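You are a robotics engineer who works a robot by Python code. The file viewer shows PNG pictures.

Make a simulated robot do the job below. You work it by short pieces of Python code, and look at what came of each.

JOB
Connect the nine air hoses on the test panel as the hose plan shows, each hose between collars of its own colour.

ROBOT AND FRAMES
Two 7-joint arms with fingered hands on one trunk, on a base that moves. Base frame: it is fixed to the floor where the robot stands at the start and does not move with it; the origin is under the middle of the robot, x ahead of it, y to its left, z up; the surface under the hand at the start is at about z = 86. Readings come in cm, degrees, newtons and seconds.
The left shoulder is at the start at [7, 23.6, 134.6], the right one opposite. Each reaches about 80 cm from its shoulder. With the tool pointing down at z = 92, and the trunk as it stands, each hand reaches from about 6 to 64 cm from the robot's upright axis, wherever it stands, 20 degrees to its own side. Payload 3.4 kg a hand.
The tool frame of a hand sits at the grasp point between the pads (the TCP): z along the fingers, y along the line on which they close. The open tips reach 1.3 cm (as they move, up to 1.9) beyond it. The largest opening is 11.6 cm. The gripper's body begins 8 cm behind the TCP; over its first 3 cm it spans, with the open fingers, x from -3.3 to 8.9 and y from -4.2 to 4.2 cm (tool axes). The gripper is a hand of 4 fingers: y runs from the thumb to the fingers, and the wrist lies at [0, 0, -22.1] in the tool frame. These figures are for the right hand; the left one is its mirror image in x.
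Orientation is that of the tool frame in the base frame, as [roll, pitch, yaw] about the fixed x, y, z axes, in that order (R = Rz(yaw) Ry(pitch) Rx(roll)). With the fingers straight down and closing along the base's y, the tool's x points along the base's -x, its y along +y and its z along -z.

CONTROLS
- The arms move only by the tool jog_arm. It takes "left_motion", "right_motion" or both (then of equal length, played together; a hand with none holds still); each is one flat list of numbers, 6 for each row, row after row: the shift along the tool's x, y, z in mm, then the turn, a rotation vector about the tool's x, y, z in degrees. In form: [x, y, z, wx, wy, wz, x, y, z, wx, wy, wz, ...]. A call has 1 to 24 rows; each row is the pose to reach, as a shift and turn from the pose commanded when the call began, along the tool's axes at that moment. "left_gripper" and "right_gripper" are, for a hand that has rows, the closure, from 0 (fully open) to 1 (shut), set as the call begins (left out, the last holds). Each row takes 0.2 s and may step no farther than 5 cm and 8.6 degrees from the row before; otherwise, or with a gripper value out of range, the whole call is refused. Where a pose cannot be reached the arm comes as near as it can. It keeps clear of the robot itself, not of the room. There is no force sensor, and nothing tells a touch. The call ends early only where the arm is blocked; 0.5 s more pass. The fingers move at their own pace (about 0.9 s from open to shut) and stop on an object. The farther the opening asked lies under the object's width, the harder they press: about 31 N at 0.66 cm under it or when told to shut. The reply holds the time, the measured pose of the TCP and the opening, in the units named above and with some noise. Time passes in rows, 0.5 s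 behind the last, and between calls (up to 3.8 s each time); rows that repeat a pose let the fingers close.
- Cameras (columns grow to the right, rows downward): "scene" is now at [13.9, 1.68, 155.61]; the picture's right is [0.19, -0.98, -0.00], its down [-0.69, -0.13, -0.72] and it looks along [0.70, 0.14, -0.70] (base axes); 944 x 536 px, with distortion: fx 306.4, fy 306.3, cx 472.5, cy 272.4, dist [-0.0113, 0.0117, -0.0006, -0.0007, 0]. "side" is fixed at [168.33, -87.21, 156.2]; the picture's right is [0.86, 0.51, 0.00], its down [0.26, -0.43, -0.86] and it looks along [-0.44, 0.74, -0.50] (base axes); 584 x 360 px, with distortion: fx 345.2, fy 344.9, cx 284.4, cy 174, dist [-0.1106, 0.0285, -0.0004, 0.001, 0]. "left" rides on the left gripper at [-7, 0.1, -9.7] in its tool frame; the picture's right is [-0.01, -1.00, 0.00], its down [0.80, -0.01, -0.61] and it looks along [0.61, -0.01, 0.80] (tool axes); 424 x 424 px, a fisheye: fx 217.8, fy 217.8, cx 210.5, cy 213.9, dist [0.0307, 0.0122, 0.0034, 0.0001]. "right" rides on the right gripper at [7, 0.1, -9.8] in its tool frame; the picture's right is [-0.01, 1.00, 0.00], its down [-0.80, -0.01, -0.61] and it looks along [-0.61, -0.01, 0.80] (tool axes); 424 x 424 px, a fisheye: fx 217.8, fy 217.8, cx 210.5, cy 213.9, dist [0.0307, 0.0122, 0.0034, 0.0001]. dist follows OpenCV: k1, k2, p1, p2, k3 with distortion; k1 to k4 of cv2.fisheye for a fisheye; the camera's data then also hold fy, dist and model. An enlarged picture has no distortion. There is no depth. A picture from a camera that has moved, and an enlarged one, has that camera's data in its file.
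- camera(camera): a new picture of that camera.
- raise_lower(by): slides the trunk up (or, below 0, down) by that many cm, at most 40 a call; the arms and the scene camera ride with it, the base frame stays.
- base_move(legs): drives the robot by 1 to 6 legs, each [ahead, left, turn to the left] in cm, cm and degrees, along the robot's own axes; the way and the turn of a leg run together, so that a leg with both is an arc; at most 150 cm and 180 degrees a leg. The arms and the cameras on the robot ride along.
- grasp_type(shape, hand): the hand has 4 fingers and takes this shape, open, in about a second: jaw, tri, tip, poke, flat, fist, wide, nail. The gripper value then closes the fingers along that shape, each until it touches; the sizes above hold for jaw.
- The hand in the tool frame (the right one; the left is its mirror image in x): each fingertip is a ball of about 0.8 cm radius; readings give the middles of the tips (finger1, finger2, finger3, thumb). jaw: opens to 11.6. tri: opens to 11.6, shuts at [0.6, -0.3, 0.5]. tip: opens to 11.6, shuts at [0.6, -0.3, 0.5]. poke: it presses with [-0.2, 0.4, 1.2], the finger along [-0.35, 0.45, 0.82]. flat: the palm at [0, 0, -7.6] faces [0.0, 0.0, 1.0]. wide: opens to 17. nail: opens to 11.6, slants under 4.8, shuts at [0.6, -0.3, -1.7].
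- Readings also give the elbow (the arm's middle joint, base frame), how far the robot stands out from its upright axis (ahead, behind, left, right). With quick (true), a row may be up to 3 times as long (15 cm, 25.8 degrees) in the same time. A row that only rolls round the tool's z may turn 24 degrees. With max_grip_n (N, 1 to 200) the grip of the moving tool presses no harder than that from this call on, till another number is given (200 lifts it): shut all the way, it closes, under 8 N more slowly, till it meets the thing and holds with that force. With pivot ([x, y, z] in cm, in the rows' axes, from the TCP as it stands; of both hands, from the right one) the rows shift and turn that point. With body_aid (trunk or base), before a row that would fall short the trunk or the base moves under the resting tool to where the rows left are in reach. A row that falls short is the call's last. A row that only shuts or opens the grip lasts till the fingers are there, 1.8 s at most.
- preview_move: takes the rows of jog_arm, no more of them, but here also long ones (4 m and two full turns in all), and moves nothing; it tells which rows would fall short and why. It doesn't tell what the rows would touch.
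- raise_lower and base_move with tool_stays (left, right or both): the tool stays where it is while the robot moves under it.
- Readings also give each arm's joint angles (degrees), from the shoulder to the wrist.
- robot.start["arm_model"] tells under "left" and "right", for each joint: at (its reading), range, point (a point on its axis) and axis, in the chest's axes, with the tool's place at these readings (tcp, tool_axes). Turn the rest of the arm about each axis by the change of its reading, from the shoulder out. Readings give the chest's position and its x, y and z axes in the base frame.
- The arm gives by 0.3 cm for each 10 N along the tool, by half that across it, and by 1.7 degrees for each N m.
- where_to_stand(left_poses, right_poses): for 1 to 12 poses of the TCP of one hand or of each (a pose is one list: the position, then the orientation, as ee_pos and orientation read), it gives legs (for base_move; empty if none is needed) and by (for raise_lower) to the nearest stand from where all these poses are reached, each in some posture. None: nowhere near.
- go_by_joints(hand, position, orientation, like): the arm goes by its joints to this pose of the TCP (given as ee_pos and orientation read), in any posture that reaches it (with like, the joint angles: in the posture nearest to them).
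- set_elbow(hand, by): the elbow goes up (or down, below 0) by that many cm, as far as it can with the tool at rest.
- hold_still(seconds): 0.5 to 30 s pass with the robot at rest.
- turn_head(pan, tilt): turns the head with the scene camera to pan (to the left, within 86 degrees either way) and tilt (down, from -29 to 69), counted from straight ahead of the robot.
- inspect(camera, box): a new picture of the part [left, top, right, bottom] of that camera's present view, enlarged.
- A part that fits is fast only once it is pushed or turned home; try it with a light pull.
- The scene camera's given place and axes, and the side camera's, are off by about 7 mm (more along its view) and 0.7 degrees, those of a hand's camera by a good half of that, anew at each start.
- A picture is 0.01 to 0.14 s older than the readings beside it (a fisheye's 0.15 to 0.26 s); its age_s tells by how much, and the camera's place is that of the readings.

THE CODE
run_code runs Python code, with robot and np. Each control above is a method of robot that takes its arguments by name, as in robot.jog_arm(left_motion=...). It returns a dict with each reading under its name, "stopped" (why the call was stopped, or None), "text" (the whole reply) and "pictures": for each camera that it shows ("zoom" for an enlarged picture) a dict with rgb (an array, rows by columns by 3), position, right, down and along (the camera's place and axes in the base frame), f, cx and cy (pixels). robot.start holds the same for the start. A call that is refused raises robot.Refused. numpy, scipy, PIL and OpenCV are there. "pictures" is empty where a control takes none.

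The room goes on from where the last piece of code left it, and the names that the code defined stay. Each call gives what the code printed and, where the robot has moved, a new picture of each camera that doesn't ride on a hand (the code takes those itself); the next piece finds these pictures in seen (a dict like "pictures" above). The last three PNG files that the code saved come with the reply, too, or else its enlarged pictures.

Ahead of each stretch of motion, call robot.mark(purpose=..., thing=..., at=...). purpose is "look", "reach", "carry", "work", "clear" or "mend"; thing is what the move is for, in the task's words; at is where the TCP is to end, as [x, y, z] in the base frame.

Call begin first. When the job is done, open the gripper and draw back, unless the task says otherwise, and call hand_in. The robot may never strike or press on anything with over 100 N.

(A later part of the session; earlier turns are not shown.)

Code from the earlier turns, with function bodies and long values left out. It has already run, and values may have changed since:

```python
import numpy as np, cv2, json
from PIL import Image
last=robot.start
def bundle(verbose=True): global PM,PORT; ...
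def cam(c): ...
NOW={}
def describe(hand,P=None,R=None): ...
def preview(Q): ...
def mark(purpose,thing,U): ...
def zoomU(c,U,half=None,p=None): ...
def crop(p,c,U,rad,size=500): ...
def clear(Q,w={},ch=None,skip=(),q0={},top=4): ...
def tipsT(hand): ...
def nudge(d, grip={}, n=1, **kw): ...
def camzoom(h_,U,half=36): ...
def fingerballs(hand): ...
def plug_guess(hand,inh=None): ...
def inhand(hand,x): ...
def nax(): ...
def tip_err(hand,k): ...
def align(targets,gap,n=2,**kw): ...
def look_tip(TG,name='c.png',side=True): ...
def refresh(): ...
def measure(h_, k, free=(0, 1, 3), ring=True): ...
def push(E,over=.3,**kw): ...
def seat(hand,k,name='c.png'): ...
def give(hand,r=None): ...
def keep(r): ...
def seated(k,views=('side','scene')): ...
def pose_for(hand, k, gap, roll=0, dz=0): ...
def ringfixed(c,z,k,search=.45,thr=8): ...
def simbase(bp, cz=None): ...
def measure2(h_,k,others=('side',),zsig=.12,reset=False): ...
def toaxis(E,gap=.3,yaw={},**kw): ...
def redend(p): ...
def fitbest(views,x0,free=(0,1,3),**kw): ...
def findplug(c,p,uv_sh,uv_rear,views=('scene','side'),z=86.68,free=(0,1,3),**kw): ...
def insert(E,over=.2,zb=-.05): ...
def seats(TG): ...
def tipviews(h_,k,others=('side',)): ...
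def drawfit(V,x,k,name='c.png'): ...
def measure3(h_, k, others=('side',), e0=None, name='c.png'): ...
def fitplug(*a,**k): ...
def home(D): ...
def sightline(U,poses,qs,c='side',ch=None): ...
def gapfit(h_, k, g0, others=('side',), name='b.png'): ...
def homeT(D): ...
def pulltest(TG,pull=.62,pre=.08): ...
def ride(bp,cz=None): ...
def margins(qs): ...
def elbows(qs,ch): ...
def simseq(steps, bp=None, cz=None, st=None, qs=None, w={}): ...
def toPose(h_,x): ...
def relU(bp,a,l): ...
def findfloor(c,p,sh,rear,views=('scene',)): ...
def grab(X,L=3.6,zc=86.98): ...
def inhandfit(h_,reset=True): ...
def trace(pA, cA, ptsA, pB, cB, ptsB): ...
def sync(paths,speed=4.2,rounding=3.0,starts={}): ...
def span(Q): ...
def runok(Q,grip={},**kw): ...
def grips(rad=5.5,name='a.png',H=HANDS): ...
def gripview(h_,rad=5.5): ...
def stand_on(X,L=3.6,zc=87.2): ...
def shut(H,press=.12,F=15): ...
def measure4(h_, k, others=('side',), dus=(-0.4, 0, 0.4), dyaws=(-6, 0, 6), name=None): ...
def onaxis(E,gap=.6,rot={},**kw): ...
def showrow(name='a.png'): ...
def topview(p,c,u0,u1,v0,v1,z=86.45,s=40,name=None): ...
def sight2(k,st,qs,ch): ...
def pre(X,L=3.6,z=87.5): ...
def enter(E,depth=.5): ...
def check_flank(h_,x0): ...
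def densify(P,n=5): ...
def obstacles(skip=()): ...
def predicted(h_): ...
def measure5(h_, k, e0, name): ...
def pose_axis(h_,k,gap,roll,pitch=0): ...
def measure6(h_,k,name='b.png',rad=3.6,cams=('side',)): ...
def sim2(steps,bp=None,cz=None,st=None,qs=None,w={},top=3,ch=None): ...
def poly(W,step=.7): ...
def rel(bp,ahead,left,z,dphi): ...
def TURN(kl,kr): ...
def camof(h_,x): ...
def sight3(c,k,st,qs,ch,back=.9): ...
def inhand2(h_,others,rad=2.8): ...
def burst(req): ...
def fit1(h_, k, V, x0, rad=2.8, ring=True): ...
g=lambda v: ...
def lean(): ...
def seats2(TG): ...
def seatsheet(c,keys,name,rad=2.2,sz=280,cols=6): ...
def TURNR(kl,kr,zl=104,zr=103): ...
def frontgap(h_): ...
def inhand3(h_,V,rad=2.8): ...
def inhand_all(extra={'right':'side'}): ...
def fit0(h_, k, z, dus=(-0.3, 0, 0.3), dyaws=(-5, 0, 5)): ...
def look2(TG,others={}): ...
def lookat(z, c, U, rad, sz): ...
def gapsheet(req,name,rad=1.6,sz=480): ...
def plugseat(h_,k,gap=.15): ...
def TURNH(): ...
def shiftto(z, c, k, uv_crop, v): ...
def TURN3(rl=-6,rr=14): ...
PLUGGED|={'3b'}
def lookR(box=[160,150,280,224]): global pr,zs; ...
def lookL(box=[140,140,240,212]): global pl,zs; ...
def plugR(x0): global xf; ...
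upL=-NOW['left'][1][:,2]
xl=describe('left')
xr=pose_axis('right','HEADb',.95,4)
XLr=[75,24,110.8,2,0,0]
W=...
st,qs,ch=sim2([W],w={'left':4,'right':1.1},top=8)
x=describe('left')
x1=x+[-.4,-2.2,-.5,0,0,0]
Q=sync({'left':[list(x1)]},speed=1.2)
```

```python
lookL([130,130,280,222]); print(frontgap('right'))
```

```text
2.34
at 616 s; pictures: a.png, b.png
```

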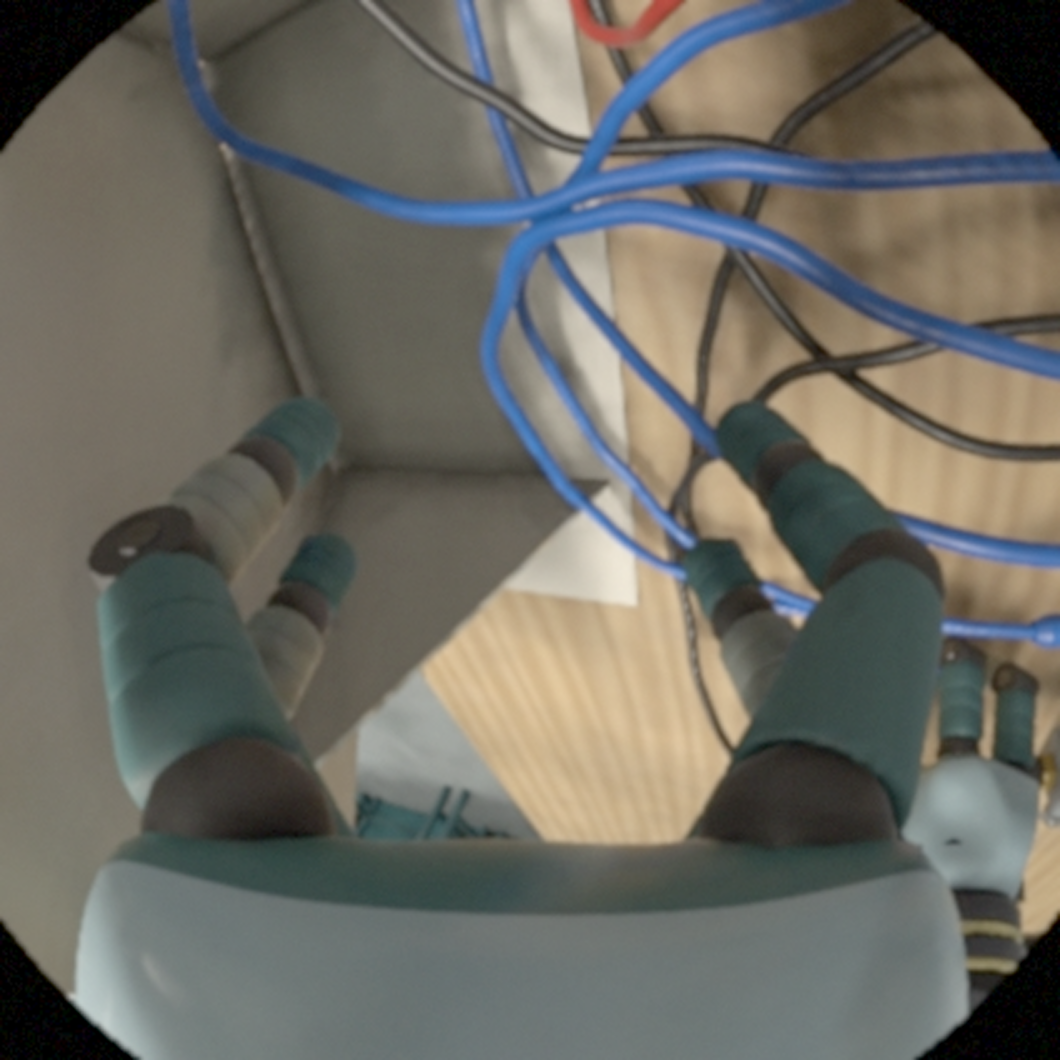

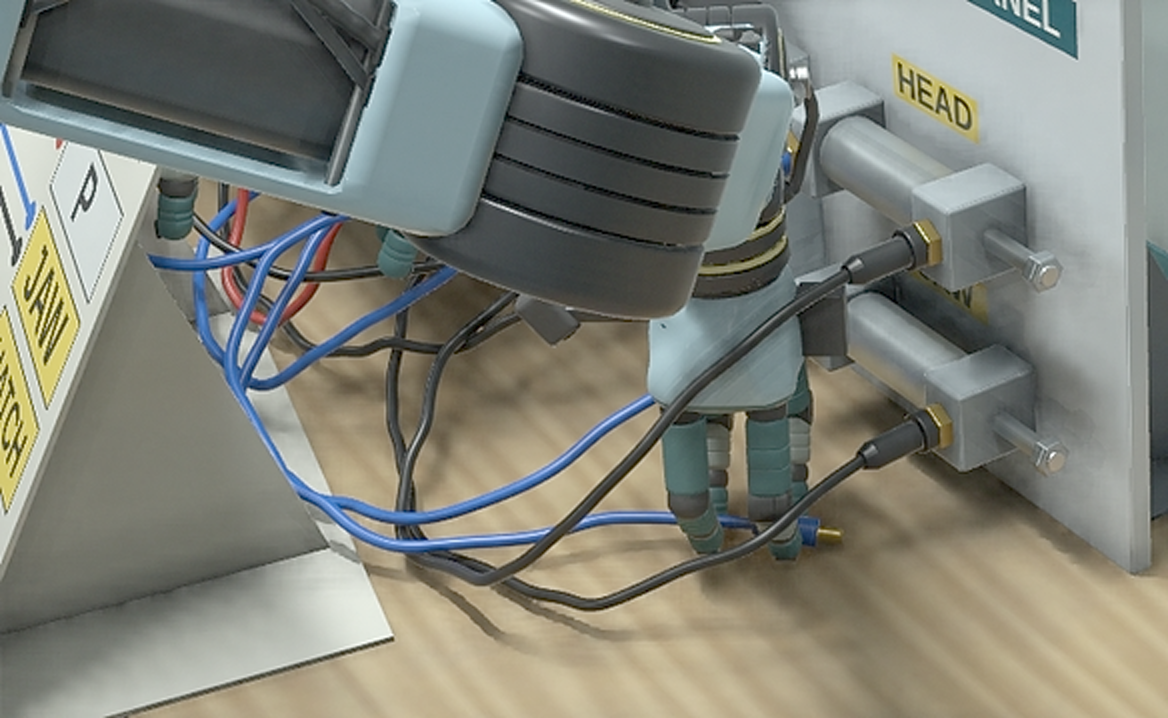

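```python
xl=describe('left'); upL=-NOW['left'][1][:,2]; xr=pose_axis('right','HEADb',.95,4)
W={'left':[list(np.r_[xl[:3]+upL*3+[0,.7,0],xl[3:]]),[76.5,15.5,106,345,2,-14],[75.5,20,109.5,355,0,-5],XLr],
   'right':[[95.3,20.6,89,64,0,0],[95.1,19.8,95,82,2,0],[93,20.6,101.6,90,6,3],list(xr)]}
Q=sync(W,speed=3.2); clear(Q,{'left':7,'right':1.1},skip=('jk','hk','jb'),top=5)
mark('carry','last blue hose, plug to the blue port of HEAD',xr)
r=runok(Q,grip={'left':.5}); print(frontgap('right'))
```

```text
right/link/JAWb 1.2@2; right/tip/JAWb 1.4@2; right/flange/HEADk 2.5@0; left/link/sign 2.5@0; right/tip/HEADb 2.6@10; left/tip/sign 2.7@0; left/palm/sign 4.8@0; both// 7.9@10 | n 11
{"left joints allow a turn about the tool's z of": [50.0, -290.0], "right joints allow a turn about the tool's z of": [230.0, -150.0]}
None
left [ 75.12  23.91 110.97   1.9    0.04   0.28] w 5.79 elb [ 49.26   7.71 135.71] q [97.8, 33.5, -98.4, 97.9, 95.5, -84.8, -114.0]
right [ 89.48  23.02 101.59  91.75   7.63   4.08] w 0.01 elb [119.07   7.91 127.43] q [77.6, 27.0, -91.6, 98.8, 71.8, -78.2, -18.8]
base [ 85.19 -23.57  89.8 ] chest z 132.68 t 618.8
[[-1.9, 3.68, 0.53], [1.93, 3.68, 0.4], [1.94, -3.67, 0.5], [-1.9, -3.68, 0.51]] [[1.94, 0.82, 0.49], [-1.89, 1.27, 0.37], [-1.9, -1.07, 0.41], [1.92, -0.51, 0.57]]
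2.34
at 619 s; pictures: scene, side
```

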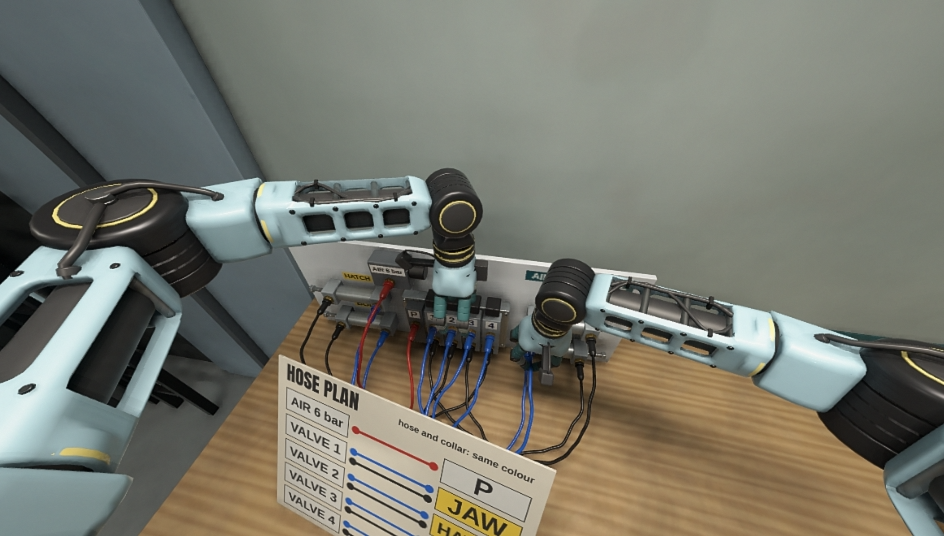

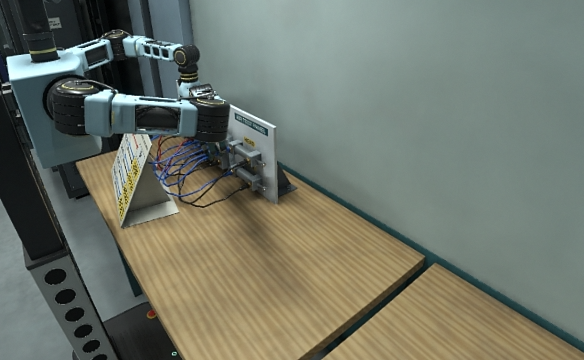

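```python
TG={'right':'HEADb'}
E,XX,Z=look2(TG,[('left','HEADb')]); seats2(TG)
```

```text
right HEADb err [-0.11 -0.86 -0.1 ] ang [90.14 -0.25] sc 0.31 ring [ 0.08  0.01 -0.  ] inhand [-3.24 -0.01  0.64]
left ring None
at 619 s; pictures: a.png, b.png, c.png
```

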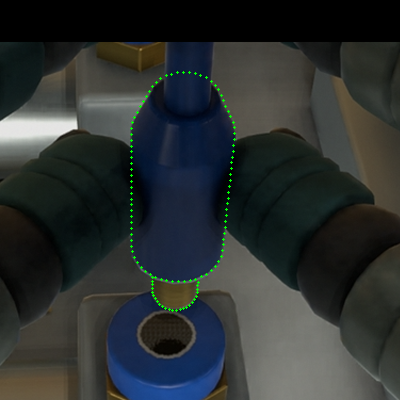

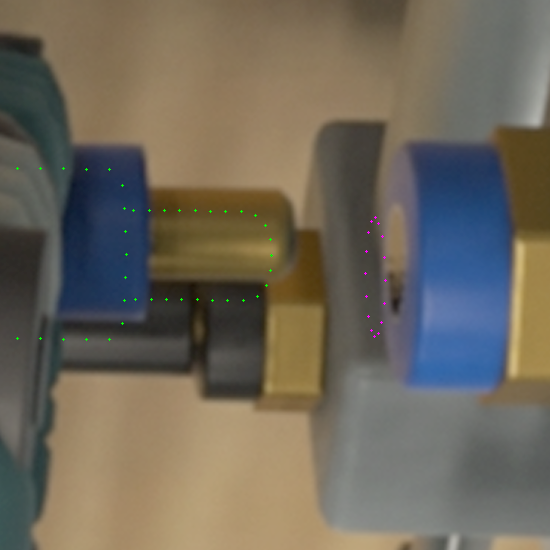

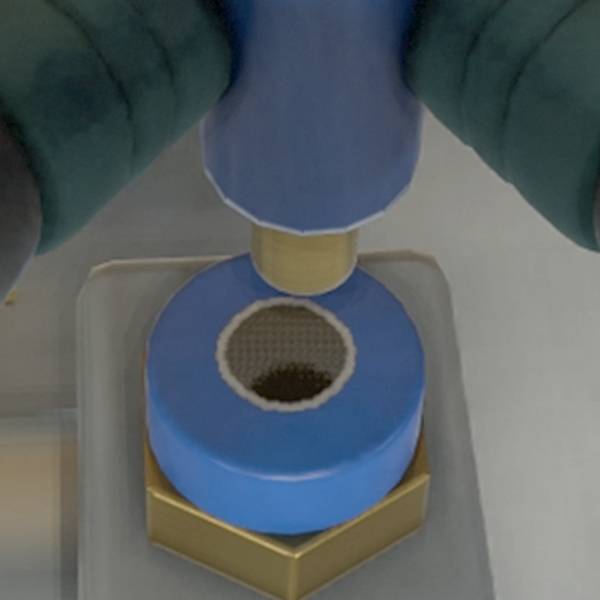

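```python
E={'right':np.array([-.11,-.83,-.16])}
mark('carry','last blue hose, plug onto the axis of the HEAD port',NOW['right'][0]+[.1,.5,.16])
onaxis(E,.3); print(describe('right'),frontgap('right'),lean())
```

```text
[ 89.65  23.5  101.93  91.58   7.54   4.08] 2.34 -0.2999999999999998
at 620 s; pictures: scene, side
```

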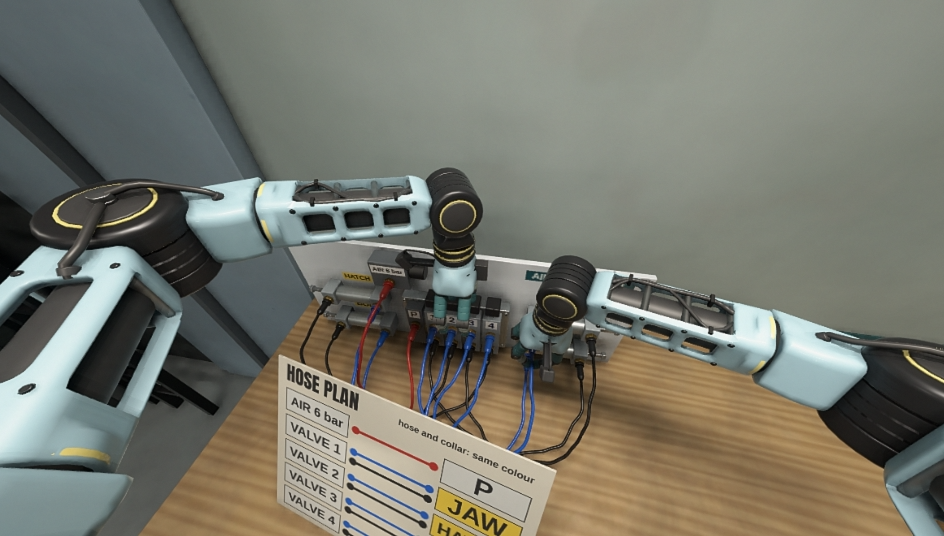

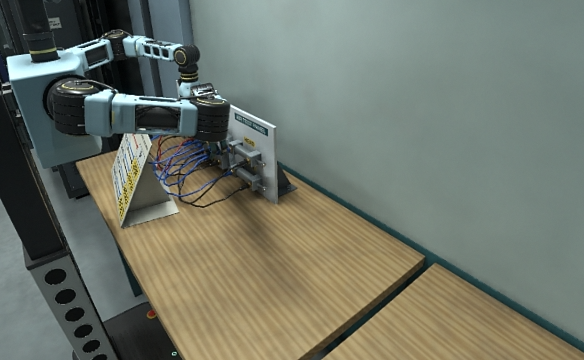

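```python
E,XX,Z=look2(TG,[('left','HEADb')]); seats2(TG)
```

```text
right HEADb err [-0.03 -0.44  0.04] ang [89.98 -0.32] sc 0.34 ring [0.14 0.14 0.18] inhand [-3.27 -0.02  0.65]
left ring None
at 620 s; pictures: a.png, b.png, c.png
```

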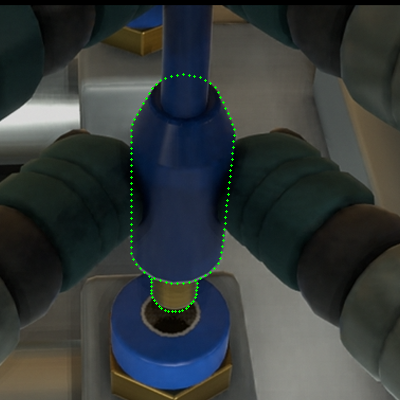

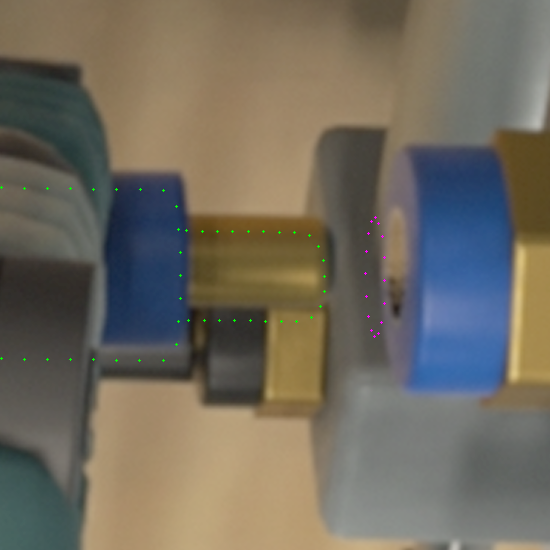

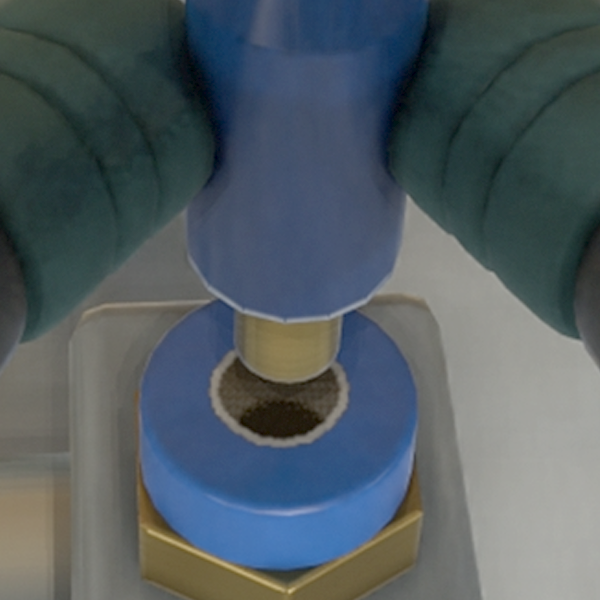

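```python
E={'right':np.array([-.05,-.5,0.])}
mark('carry','last blue hose, tip into the blue port of HEAD',NOW['right'][0]+[0,1.1,0])
enter(E,.6); print(lean(),frontgap('right'))
```

```text
right moved [0.12 0.48 0.07] asked [0.05 1.1  0.  ] [[1.94, 0.82, 0.49], [-1.89, 1.27, 0.37], [-1.9, -1.07, 0.41], [1.92, -0.51, 0.57]]
chest [ 85.37 -23.92 132.53]
2.8 2.34
at 621 s; pictures: scene, side
```

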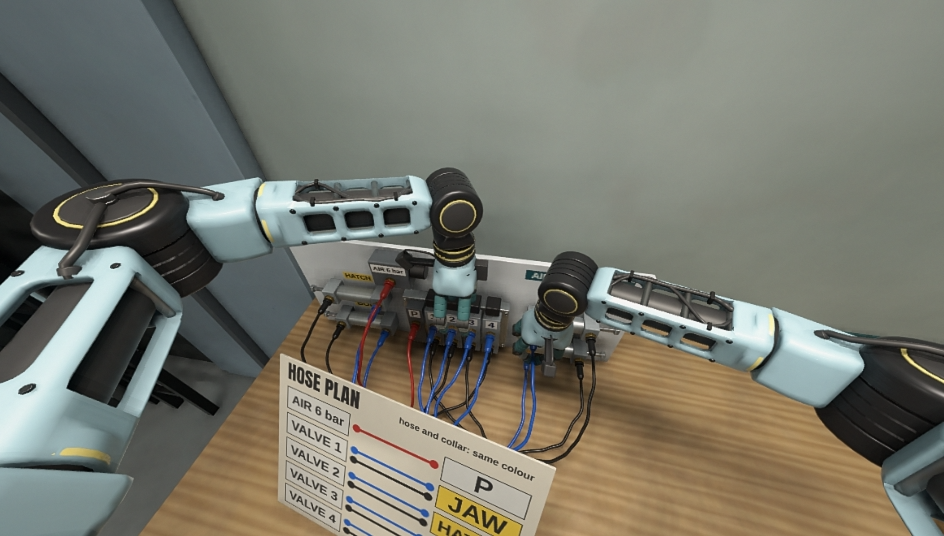

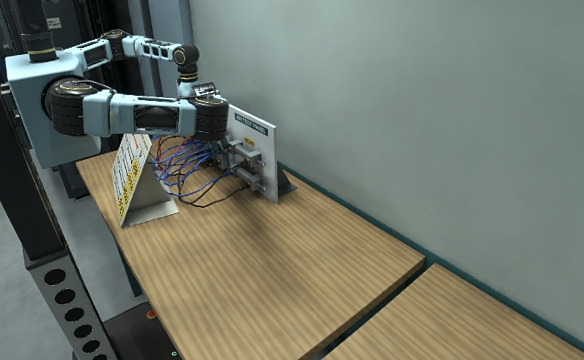

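```python
def sideL():
    v=crop(zoomU('left',PORT['HEADb']-nax()*.6,36),'left',PORT['HEADb']-nax()*.6,2.2,600); w=seat('right','HEADb'); Image.fromarray(np.hstack([g(w),g(v)])).save('c.png')
sideL()
```

```text
at 621 s; pictures: c.png
```

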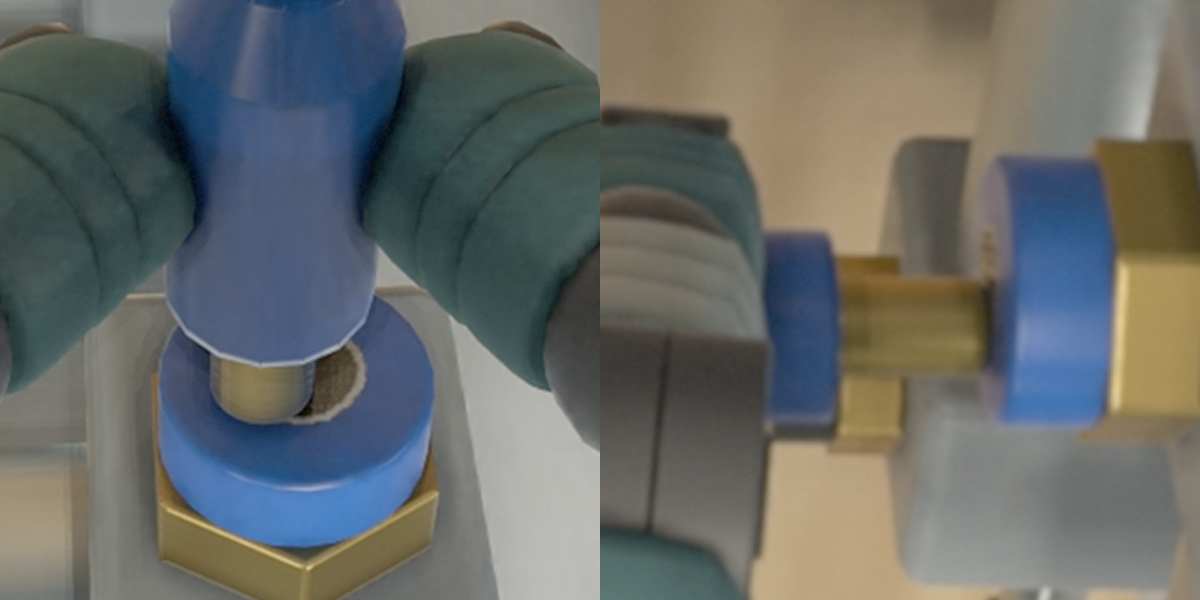

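```python
mark('mend','last blue hose, tip off the rim of the HEAD port',NOW['right'][0]-[.1,.2,.05])
P0=NOW['right'][0].copy(); nudge({'right':[-nax()*.5,-nax()*.82,-nax()*.82+[-.12,0,-.06]]}); print(NOW['right'][0]-P0,lean(),frontgap('right'))
```

```text
[-0.01 -0.12 -0.03] 0.0 2.34
at 621 s; pictures: scene, side
```

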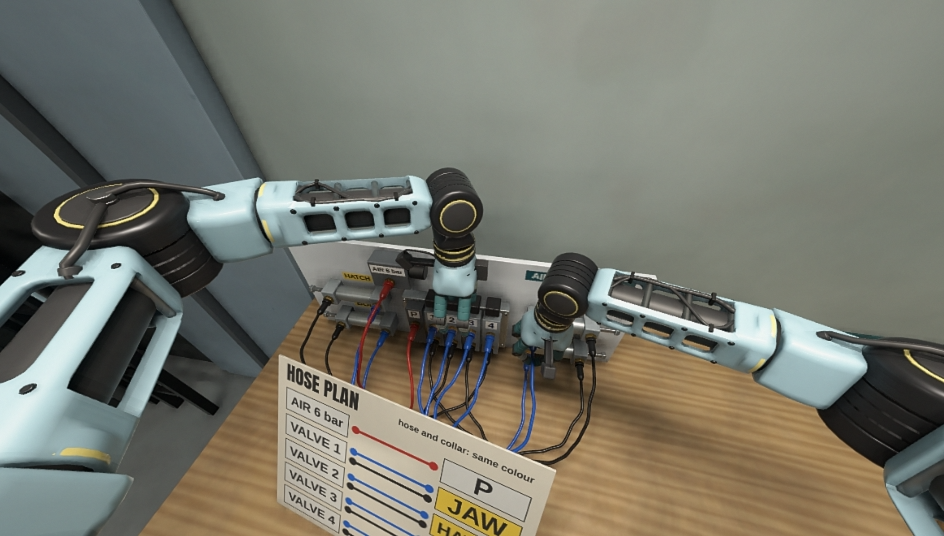

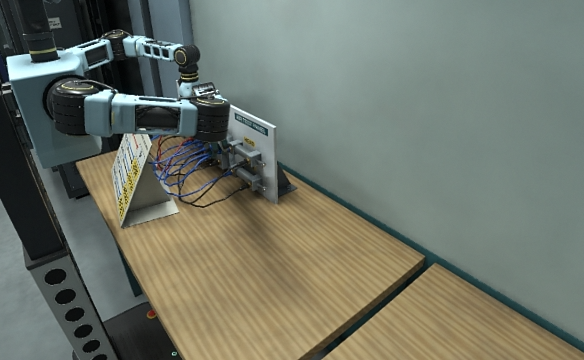

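```python
sideL()
```

```text
at 621 s; pictures: c.png
```

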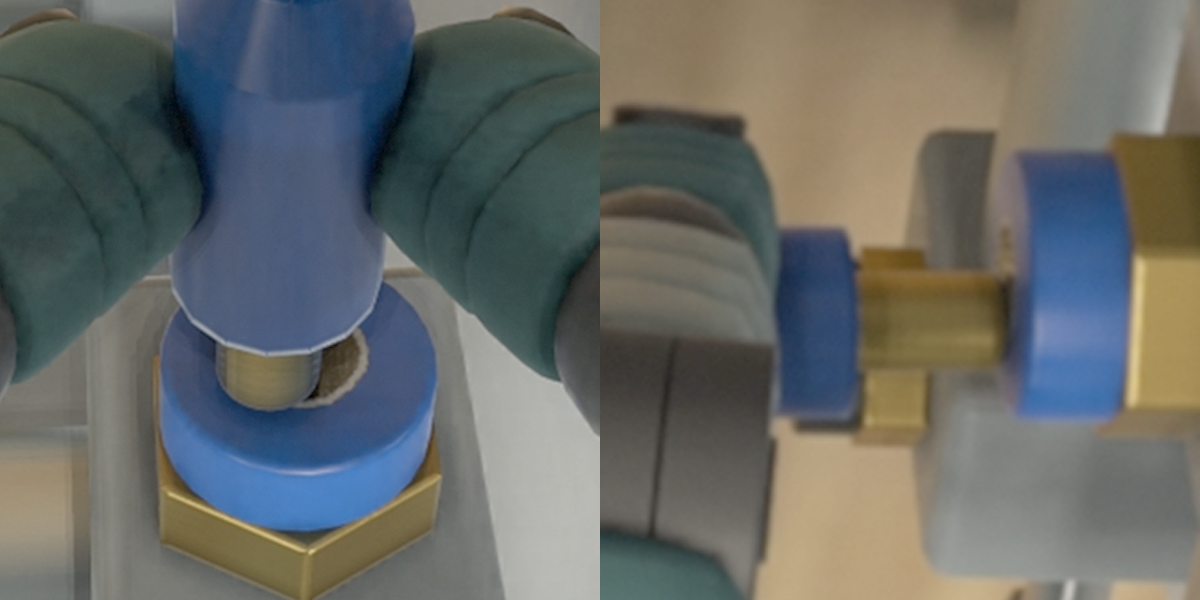

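```python
mark('mend','last blue hose, tip onto the axis of the HEAD port',NOW['right'][0]-[.18,.2,.13])
P0=NOW['right'][0].copy(); nudge({'right':[-nax()*.22,-nax()*.22+[-.17,0,-.13]]}); print(NOW['right'][0]-P0,lean(),frontgap('right'))
```

```text
[-0.26 -0.14 -0.12] -0.10000000000000009 2.34
at 622 s; pictures: scene, side
```

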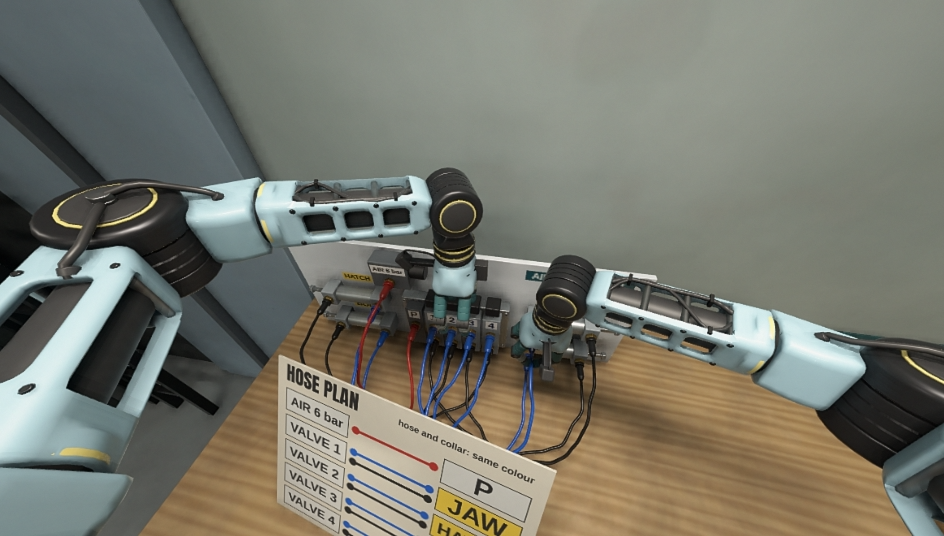

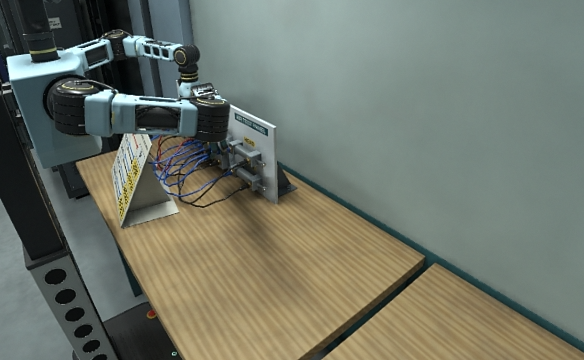

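```python
sideL()
```

```text
at 622 s; pictures: c.png
```

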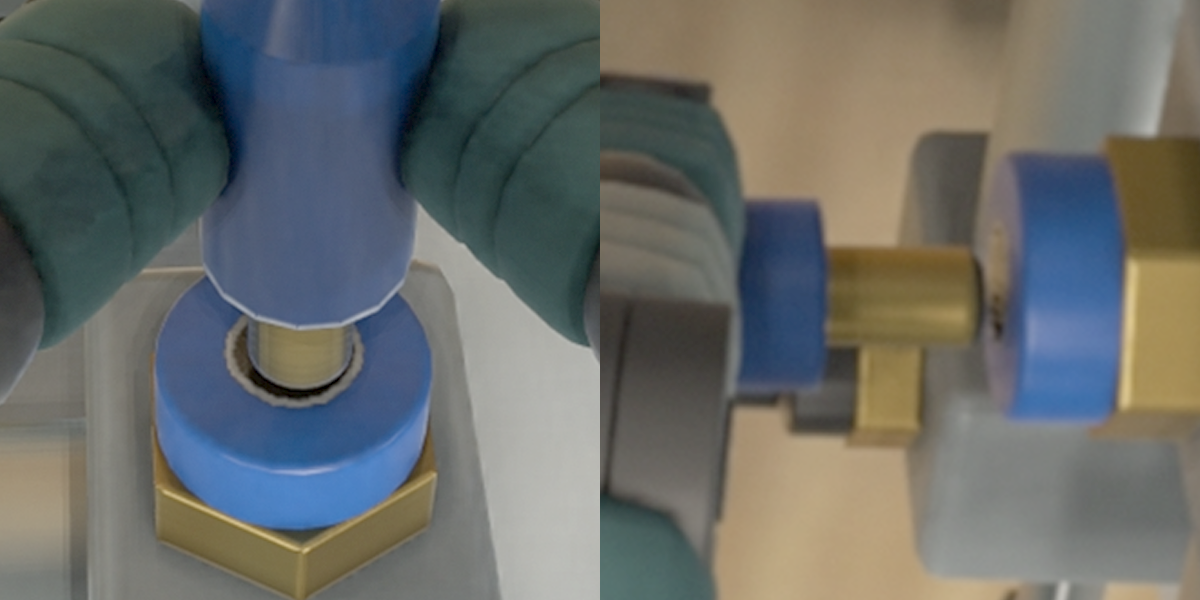

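```python
mark('carry','last blue hose, tip into the blue port of HEAD',NOW['right'][0]+[0,.7,-.12])
c_=np.array([-.02,0,-.13]); P0=NOW['right'][0].copy(); nudge({'right':[c_,c_+nax()*.2,c_+nax()*.45,c_+nax()*.72]}); print(NOW['right'][0]-P0,lean(),frontgap('right'))
```

```text
[ 0.03  0.51 -0.06] 0.6000000000000001 2.34
at 623 s; pictures: scene, side
```

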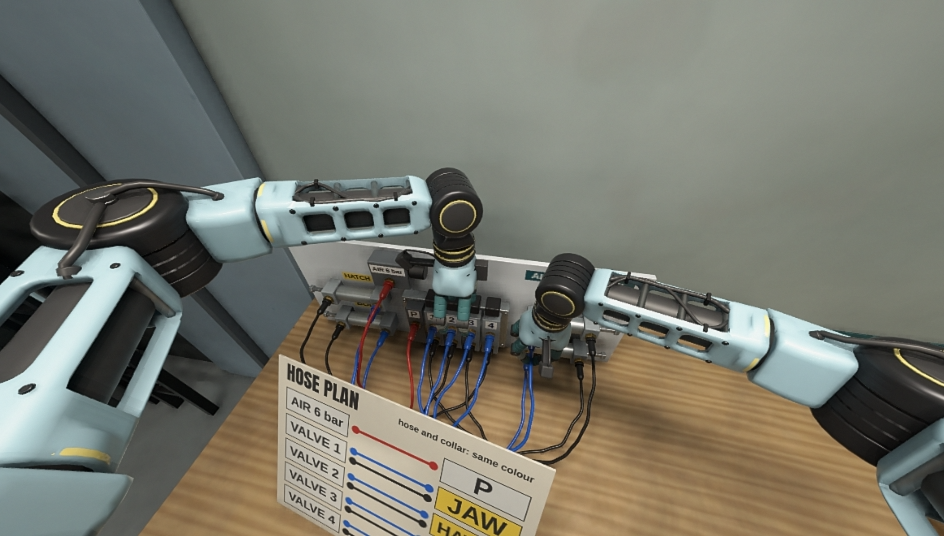

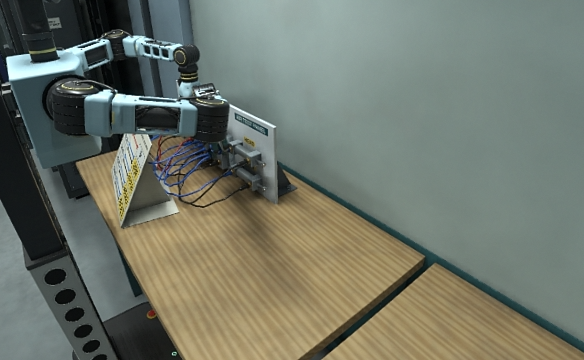

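```python
sideL()
```

```text
at 624 s; pictures: c.png
```

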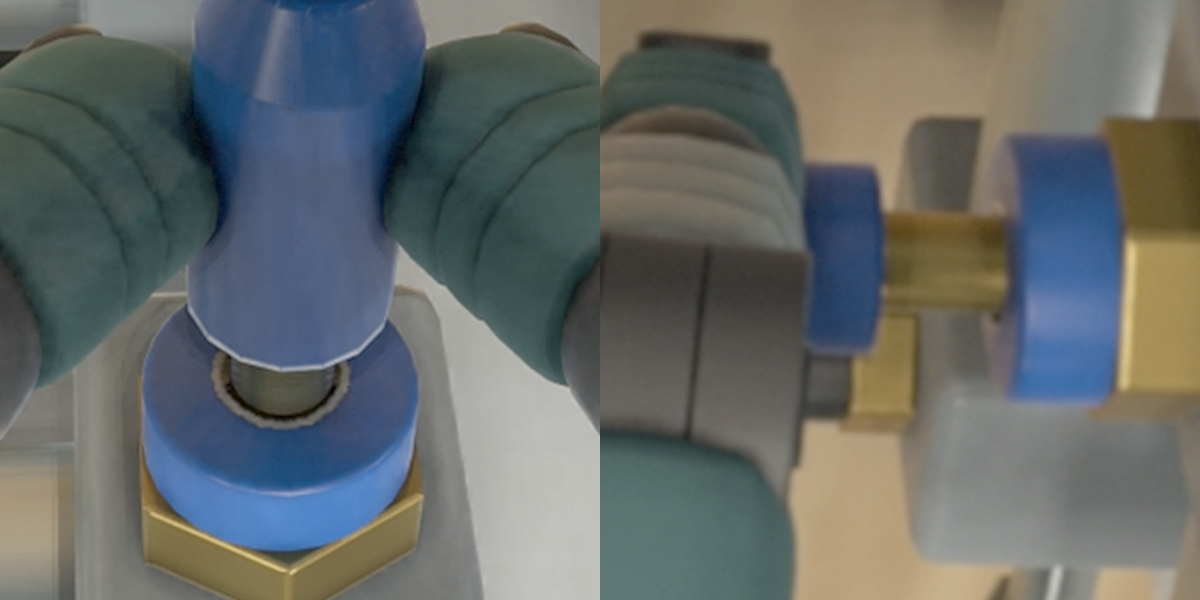

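```python
D={'right':nax()*1.45+[.06,0,0]}
mark('work','last blue hose, press plug home at HEAD',NOW['right'][0]+D['right'])
homeT(D); print(lean(),frontgap('right'))
```

```text
right moved [-0.07  0.98  0.01] asked [0.05 1.45 0.  ] [[1.94, 0.82, 0.49], [-1.89, 1.27, 0.37], [-1.9, -1.07, 0.41], [1.92, -0.51, 0.57]] 0.01
chest [-0.06 -0.4  -0.03]
3.3 2.34
at 625 s; pictures: scene, side
```

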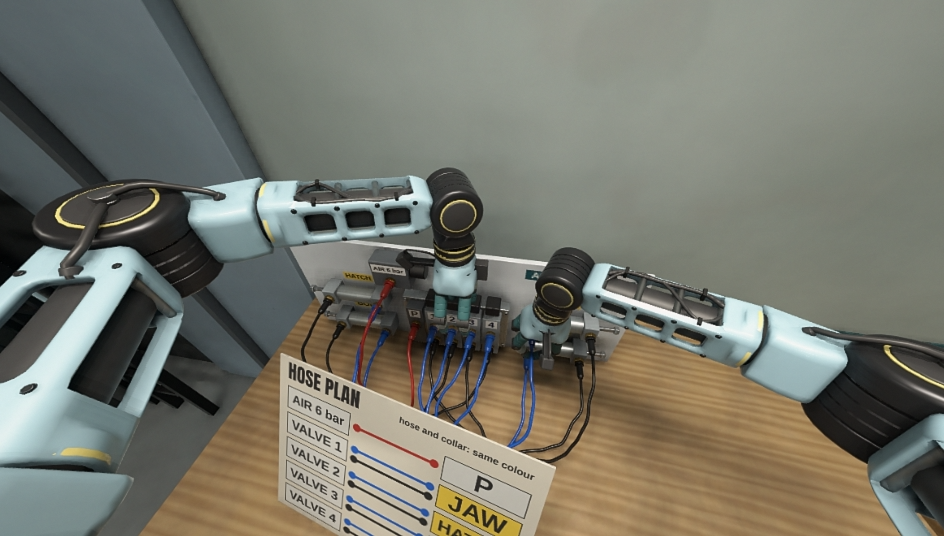

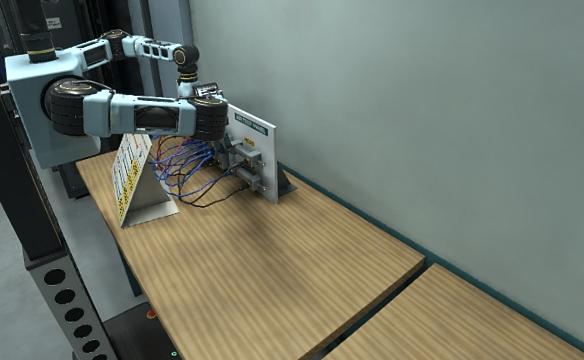

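```python
sideL()
```

```text
at 625 s; pictures: c.png
```

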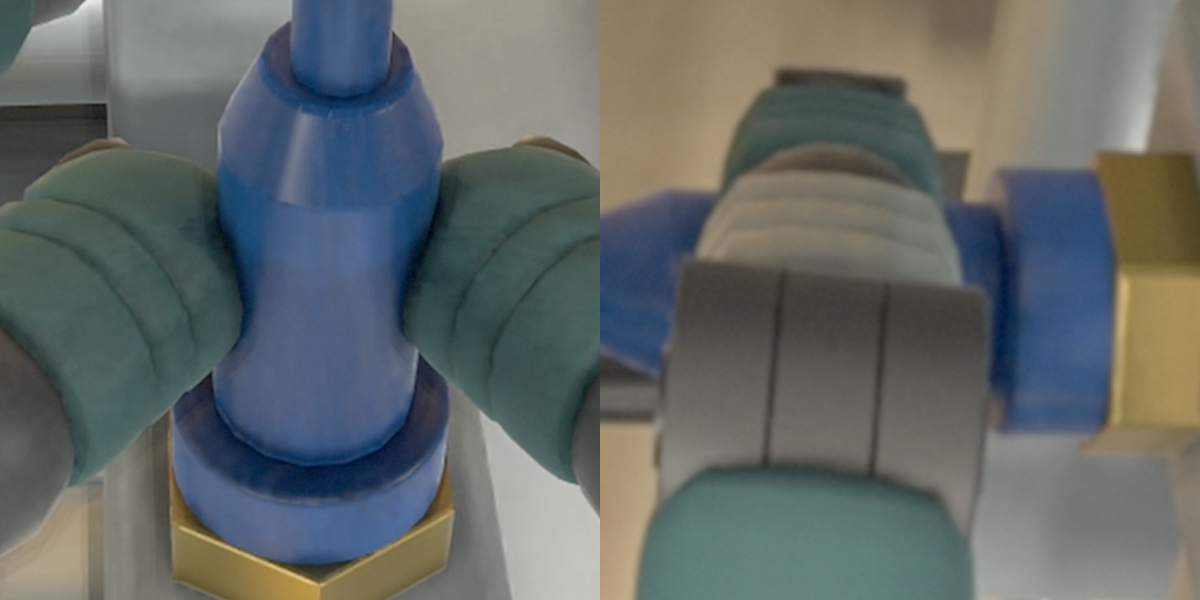

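```python
mark('work','last blue hose, light pull on the plug at HEAD',NOW['right'][0]-nax()*.25)
P0=NOW['right'][0].copy(); nudge({'right':-nax()*.9},n=2); print(NOW['right'][0]-P0,lean(),frontgap('right'))
sideL()
```

```text
[-0.02 -0.11 -0.1 ] -0.5 2.34
at 626 s; pictures: scene, side, c.png
```

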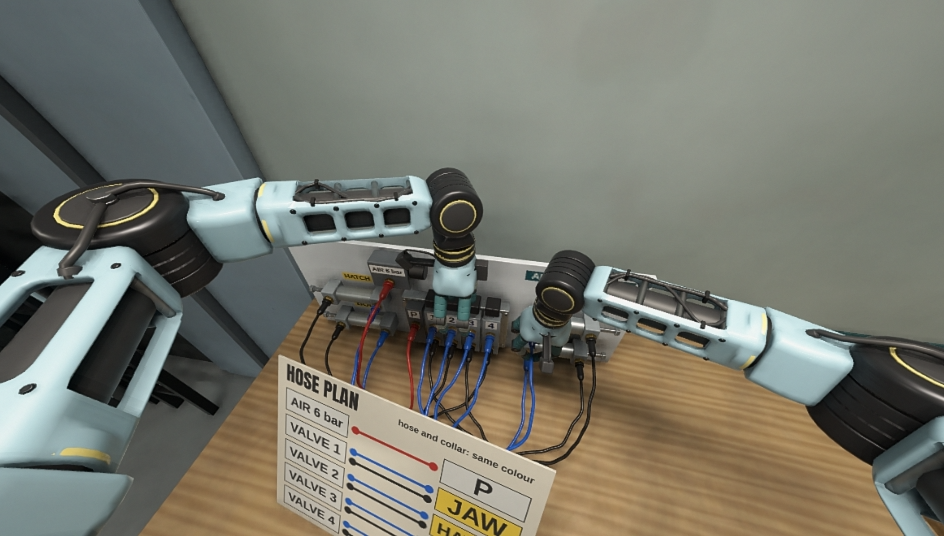

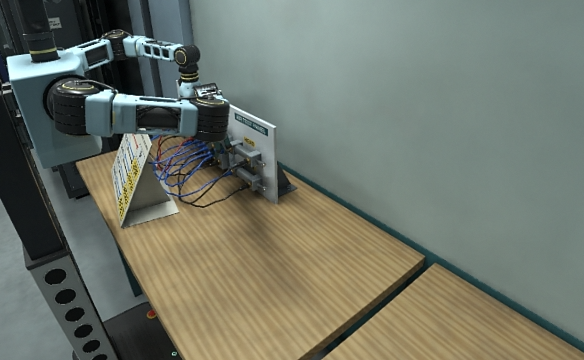

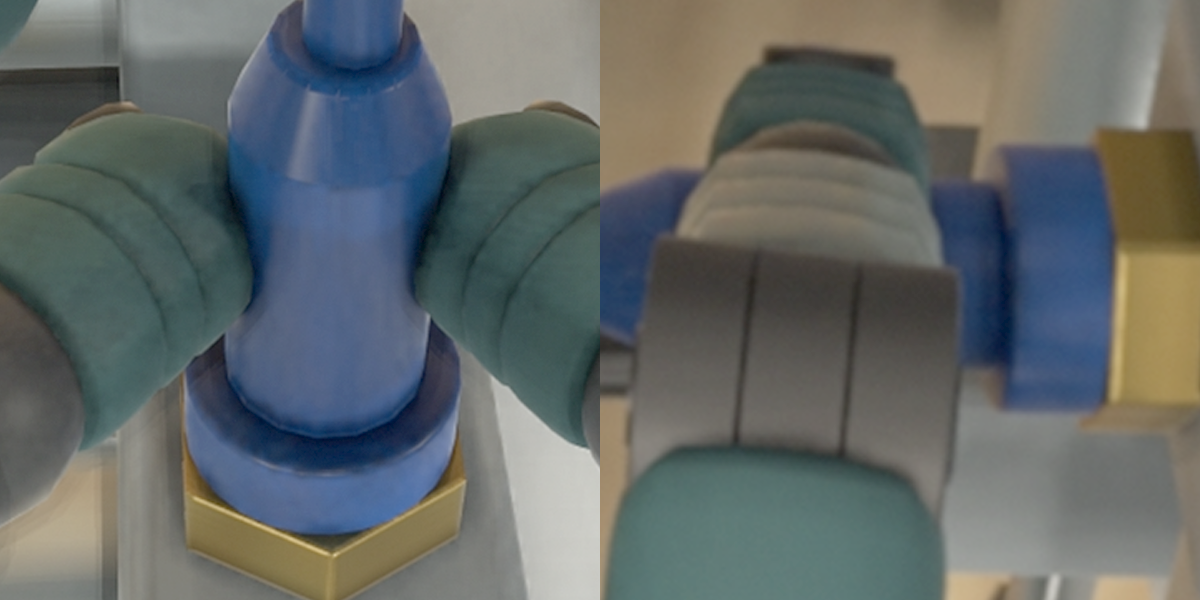

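```python
mark('work','last blue hose, light pull on the plug at HEAD',NOW['right'][0]-nax()*.05)
P0=NOW['right'][0].copy(); nudge({'right':-nax()*.18}); print(NOW['right'][0]-P0,lean(),frontgap('right'))
sideL()
```

```text
[ 0.01 -0.03  0.01] -1.4000000000000004 2.34
at 626 s; pictures: scene, side, c.png
```

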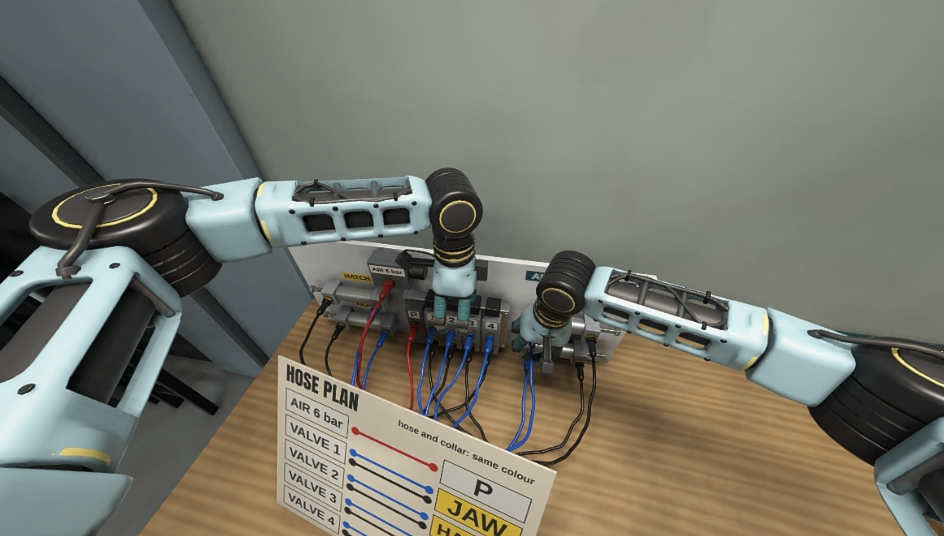

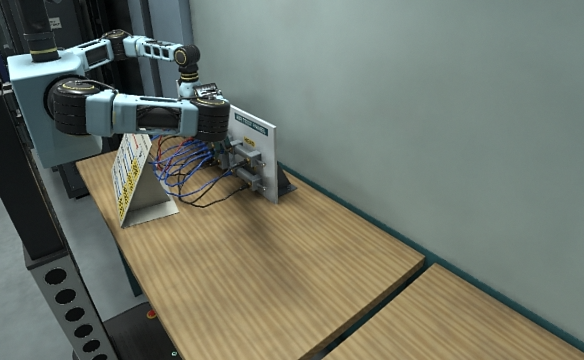

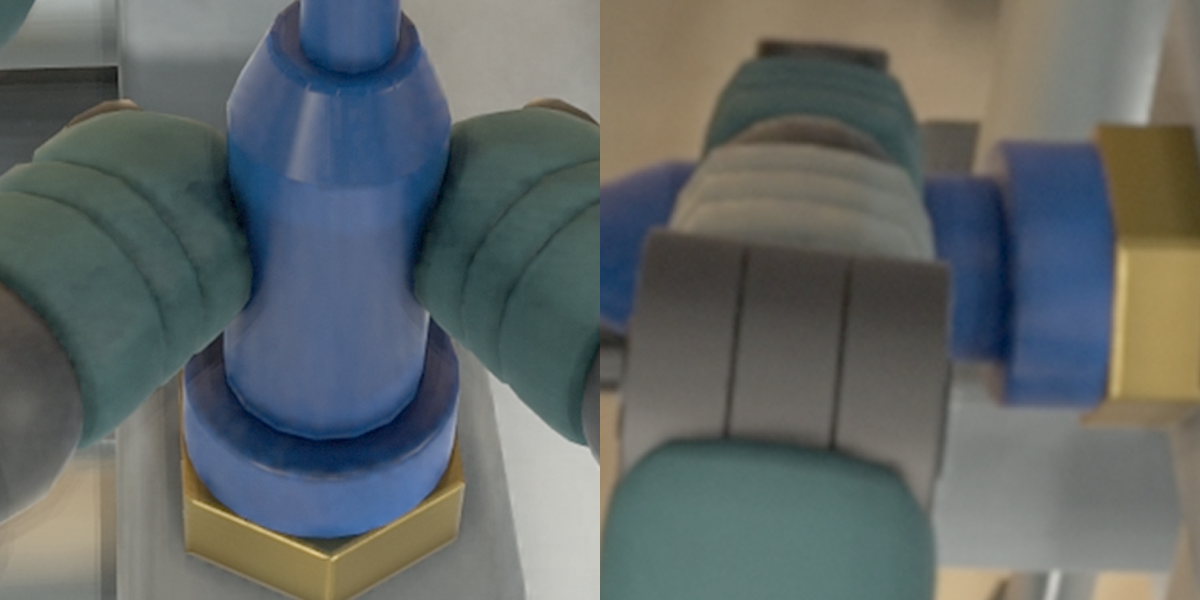

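```python
PLUGGED|={'HEADb'}; upR=-NOW['right'][1][:,2]
mark('clear','last blue hose, let go of the plug at HEAD',NOW['right'][0]+upR*4)
nudge({'right':[nax()*.28]*2},grip={'right':.7}); print(last['right_width'],lean())
nudge({'right':[upR*.8,upR*2.4,upR*4]}); print(describe('right'))
```

```text
3.73 -0.10000000000000009
[ 89.67  24.38 105.45  91.68   7.87   4.25]
at 628 s; pictures: scene, side
```

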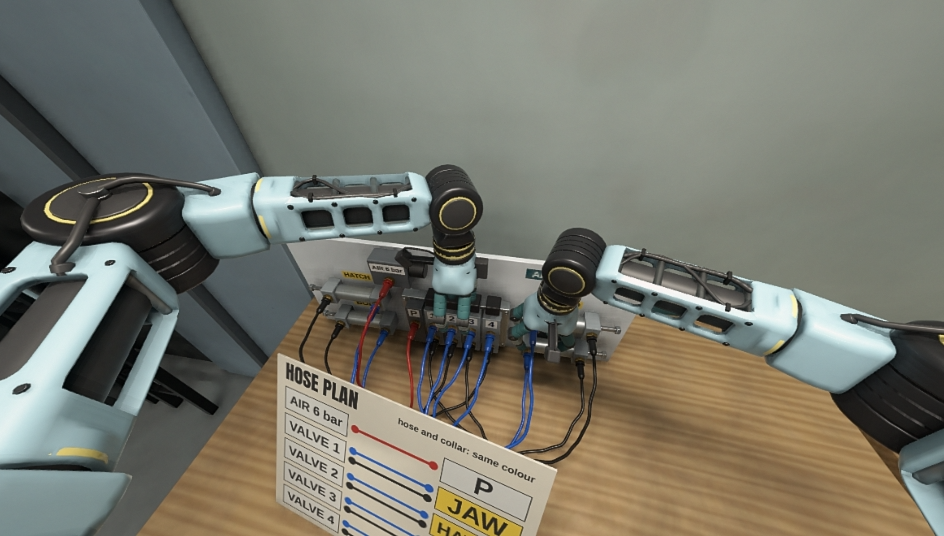

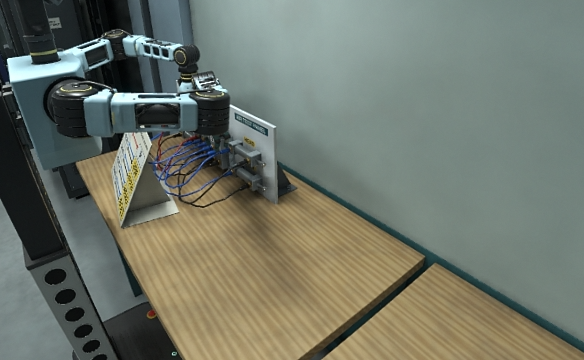

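```python
pr=cam('right'); pl=cam('left'); Image.fromarray(np.hstack([cv2.resize(g(p),(800,800),interpolation=cv2.INTER_CUBIC) for p in (pl,pr)])).save('a.png')
gapsheet([('left','HEADb'),('left','JAWb'),('side','JAWk'),('side','HEADk'),('left','3b'),('left','4b'),('left','2b'),('left','1b'),('left','P')],'b.png',sz=400)
```

```text
at 628 s; pictures: a.png, b.png
```

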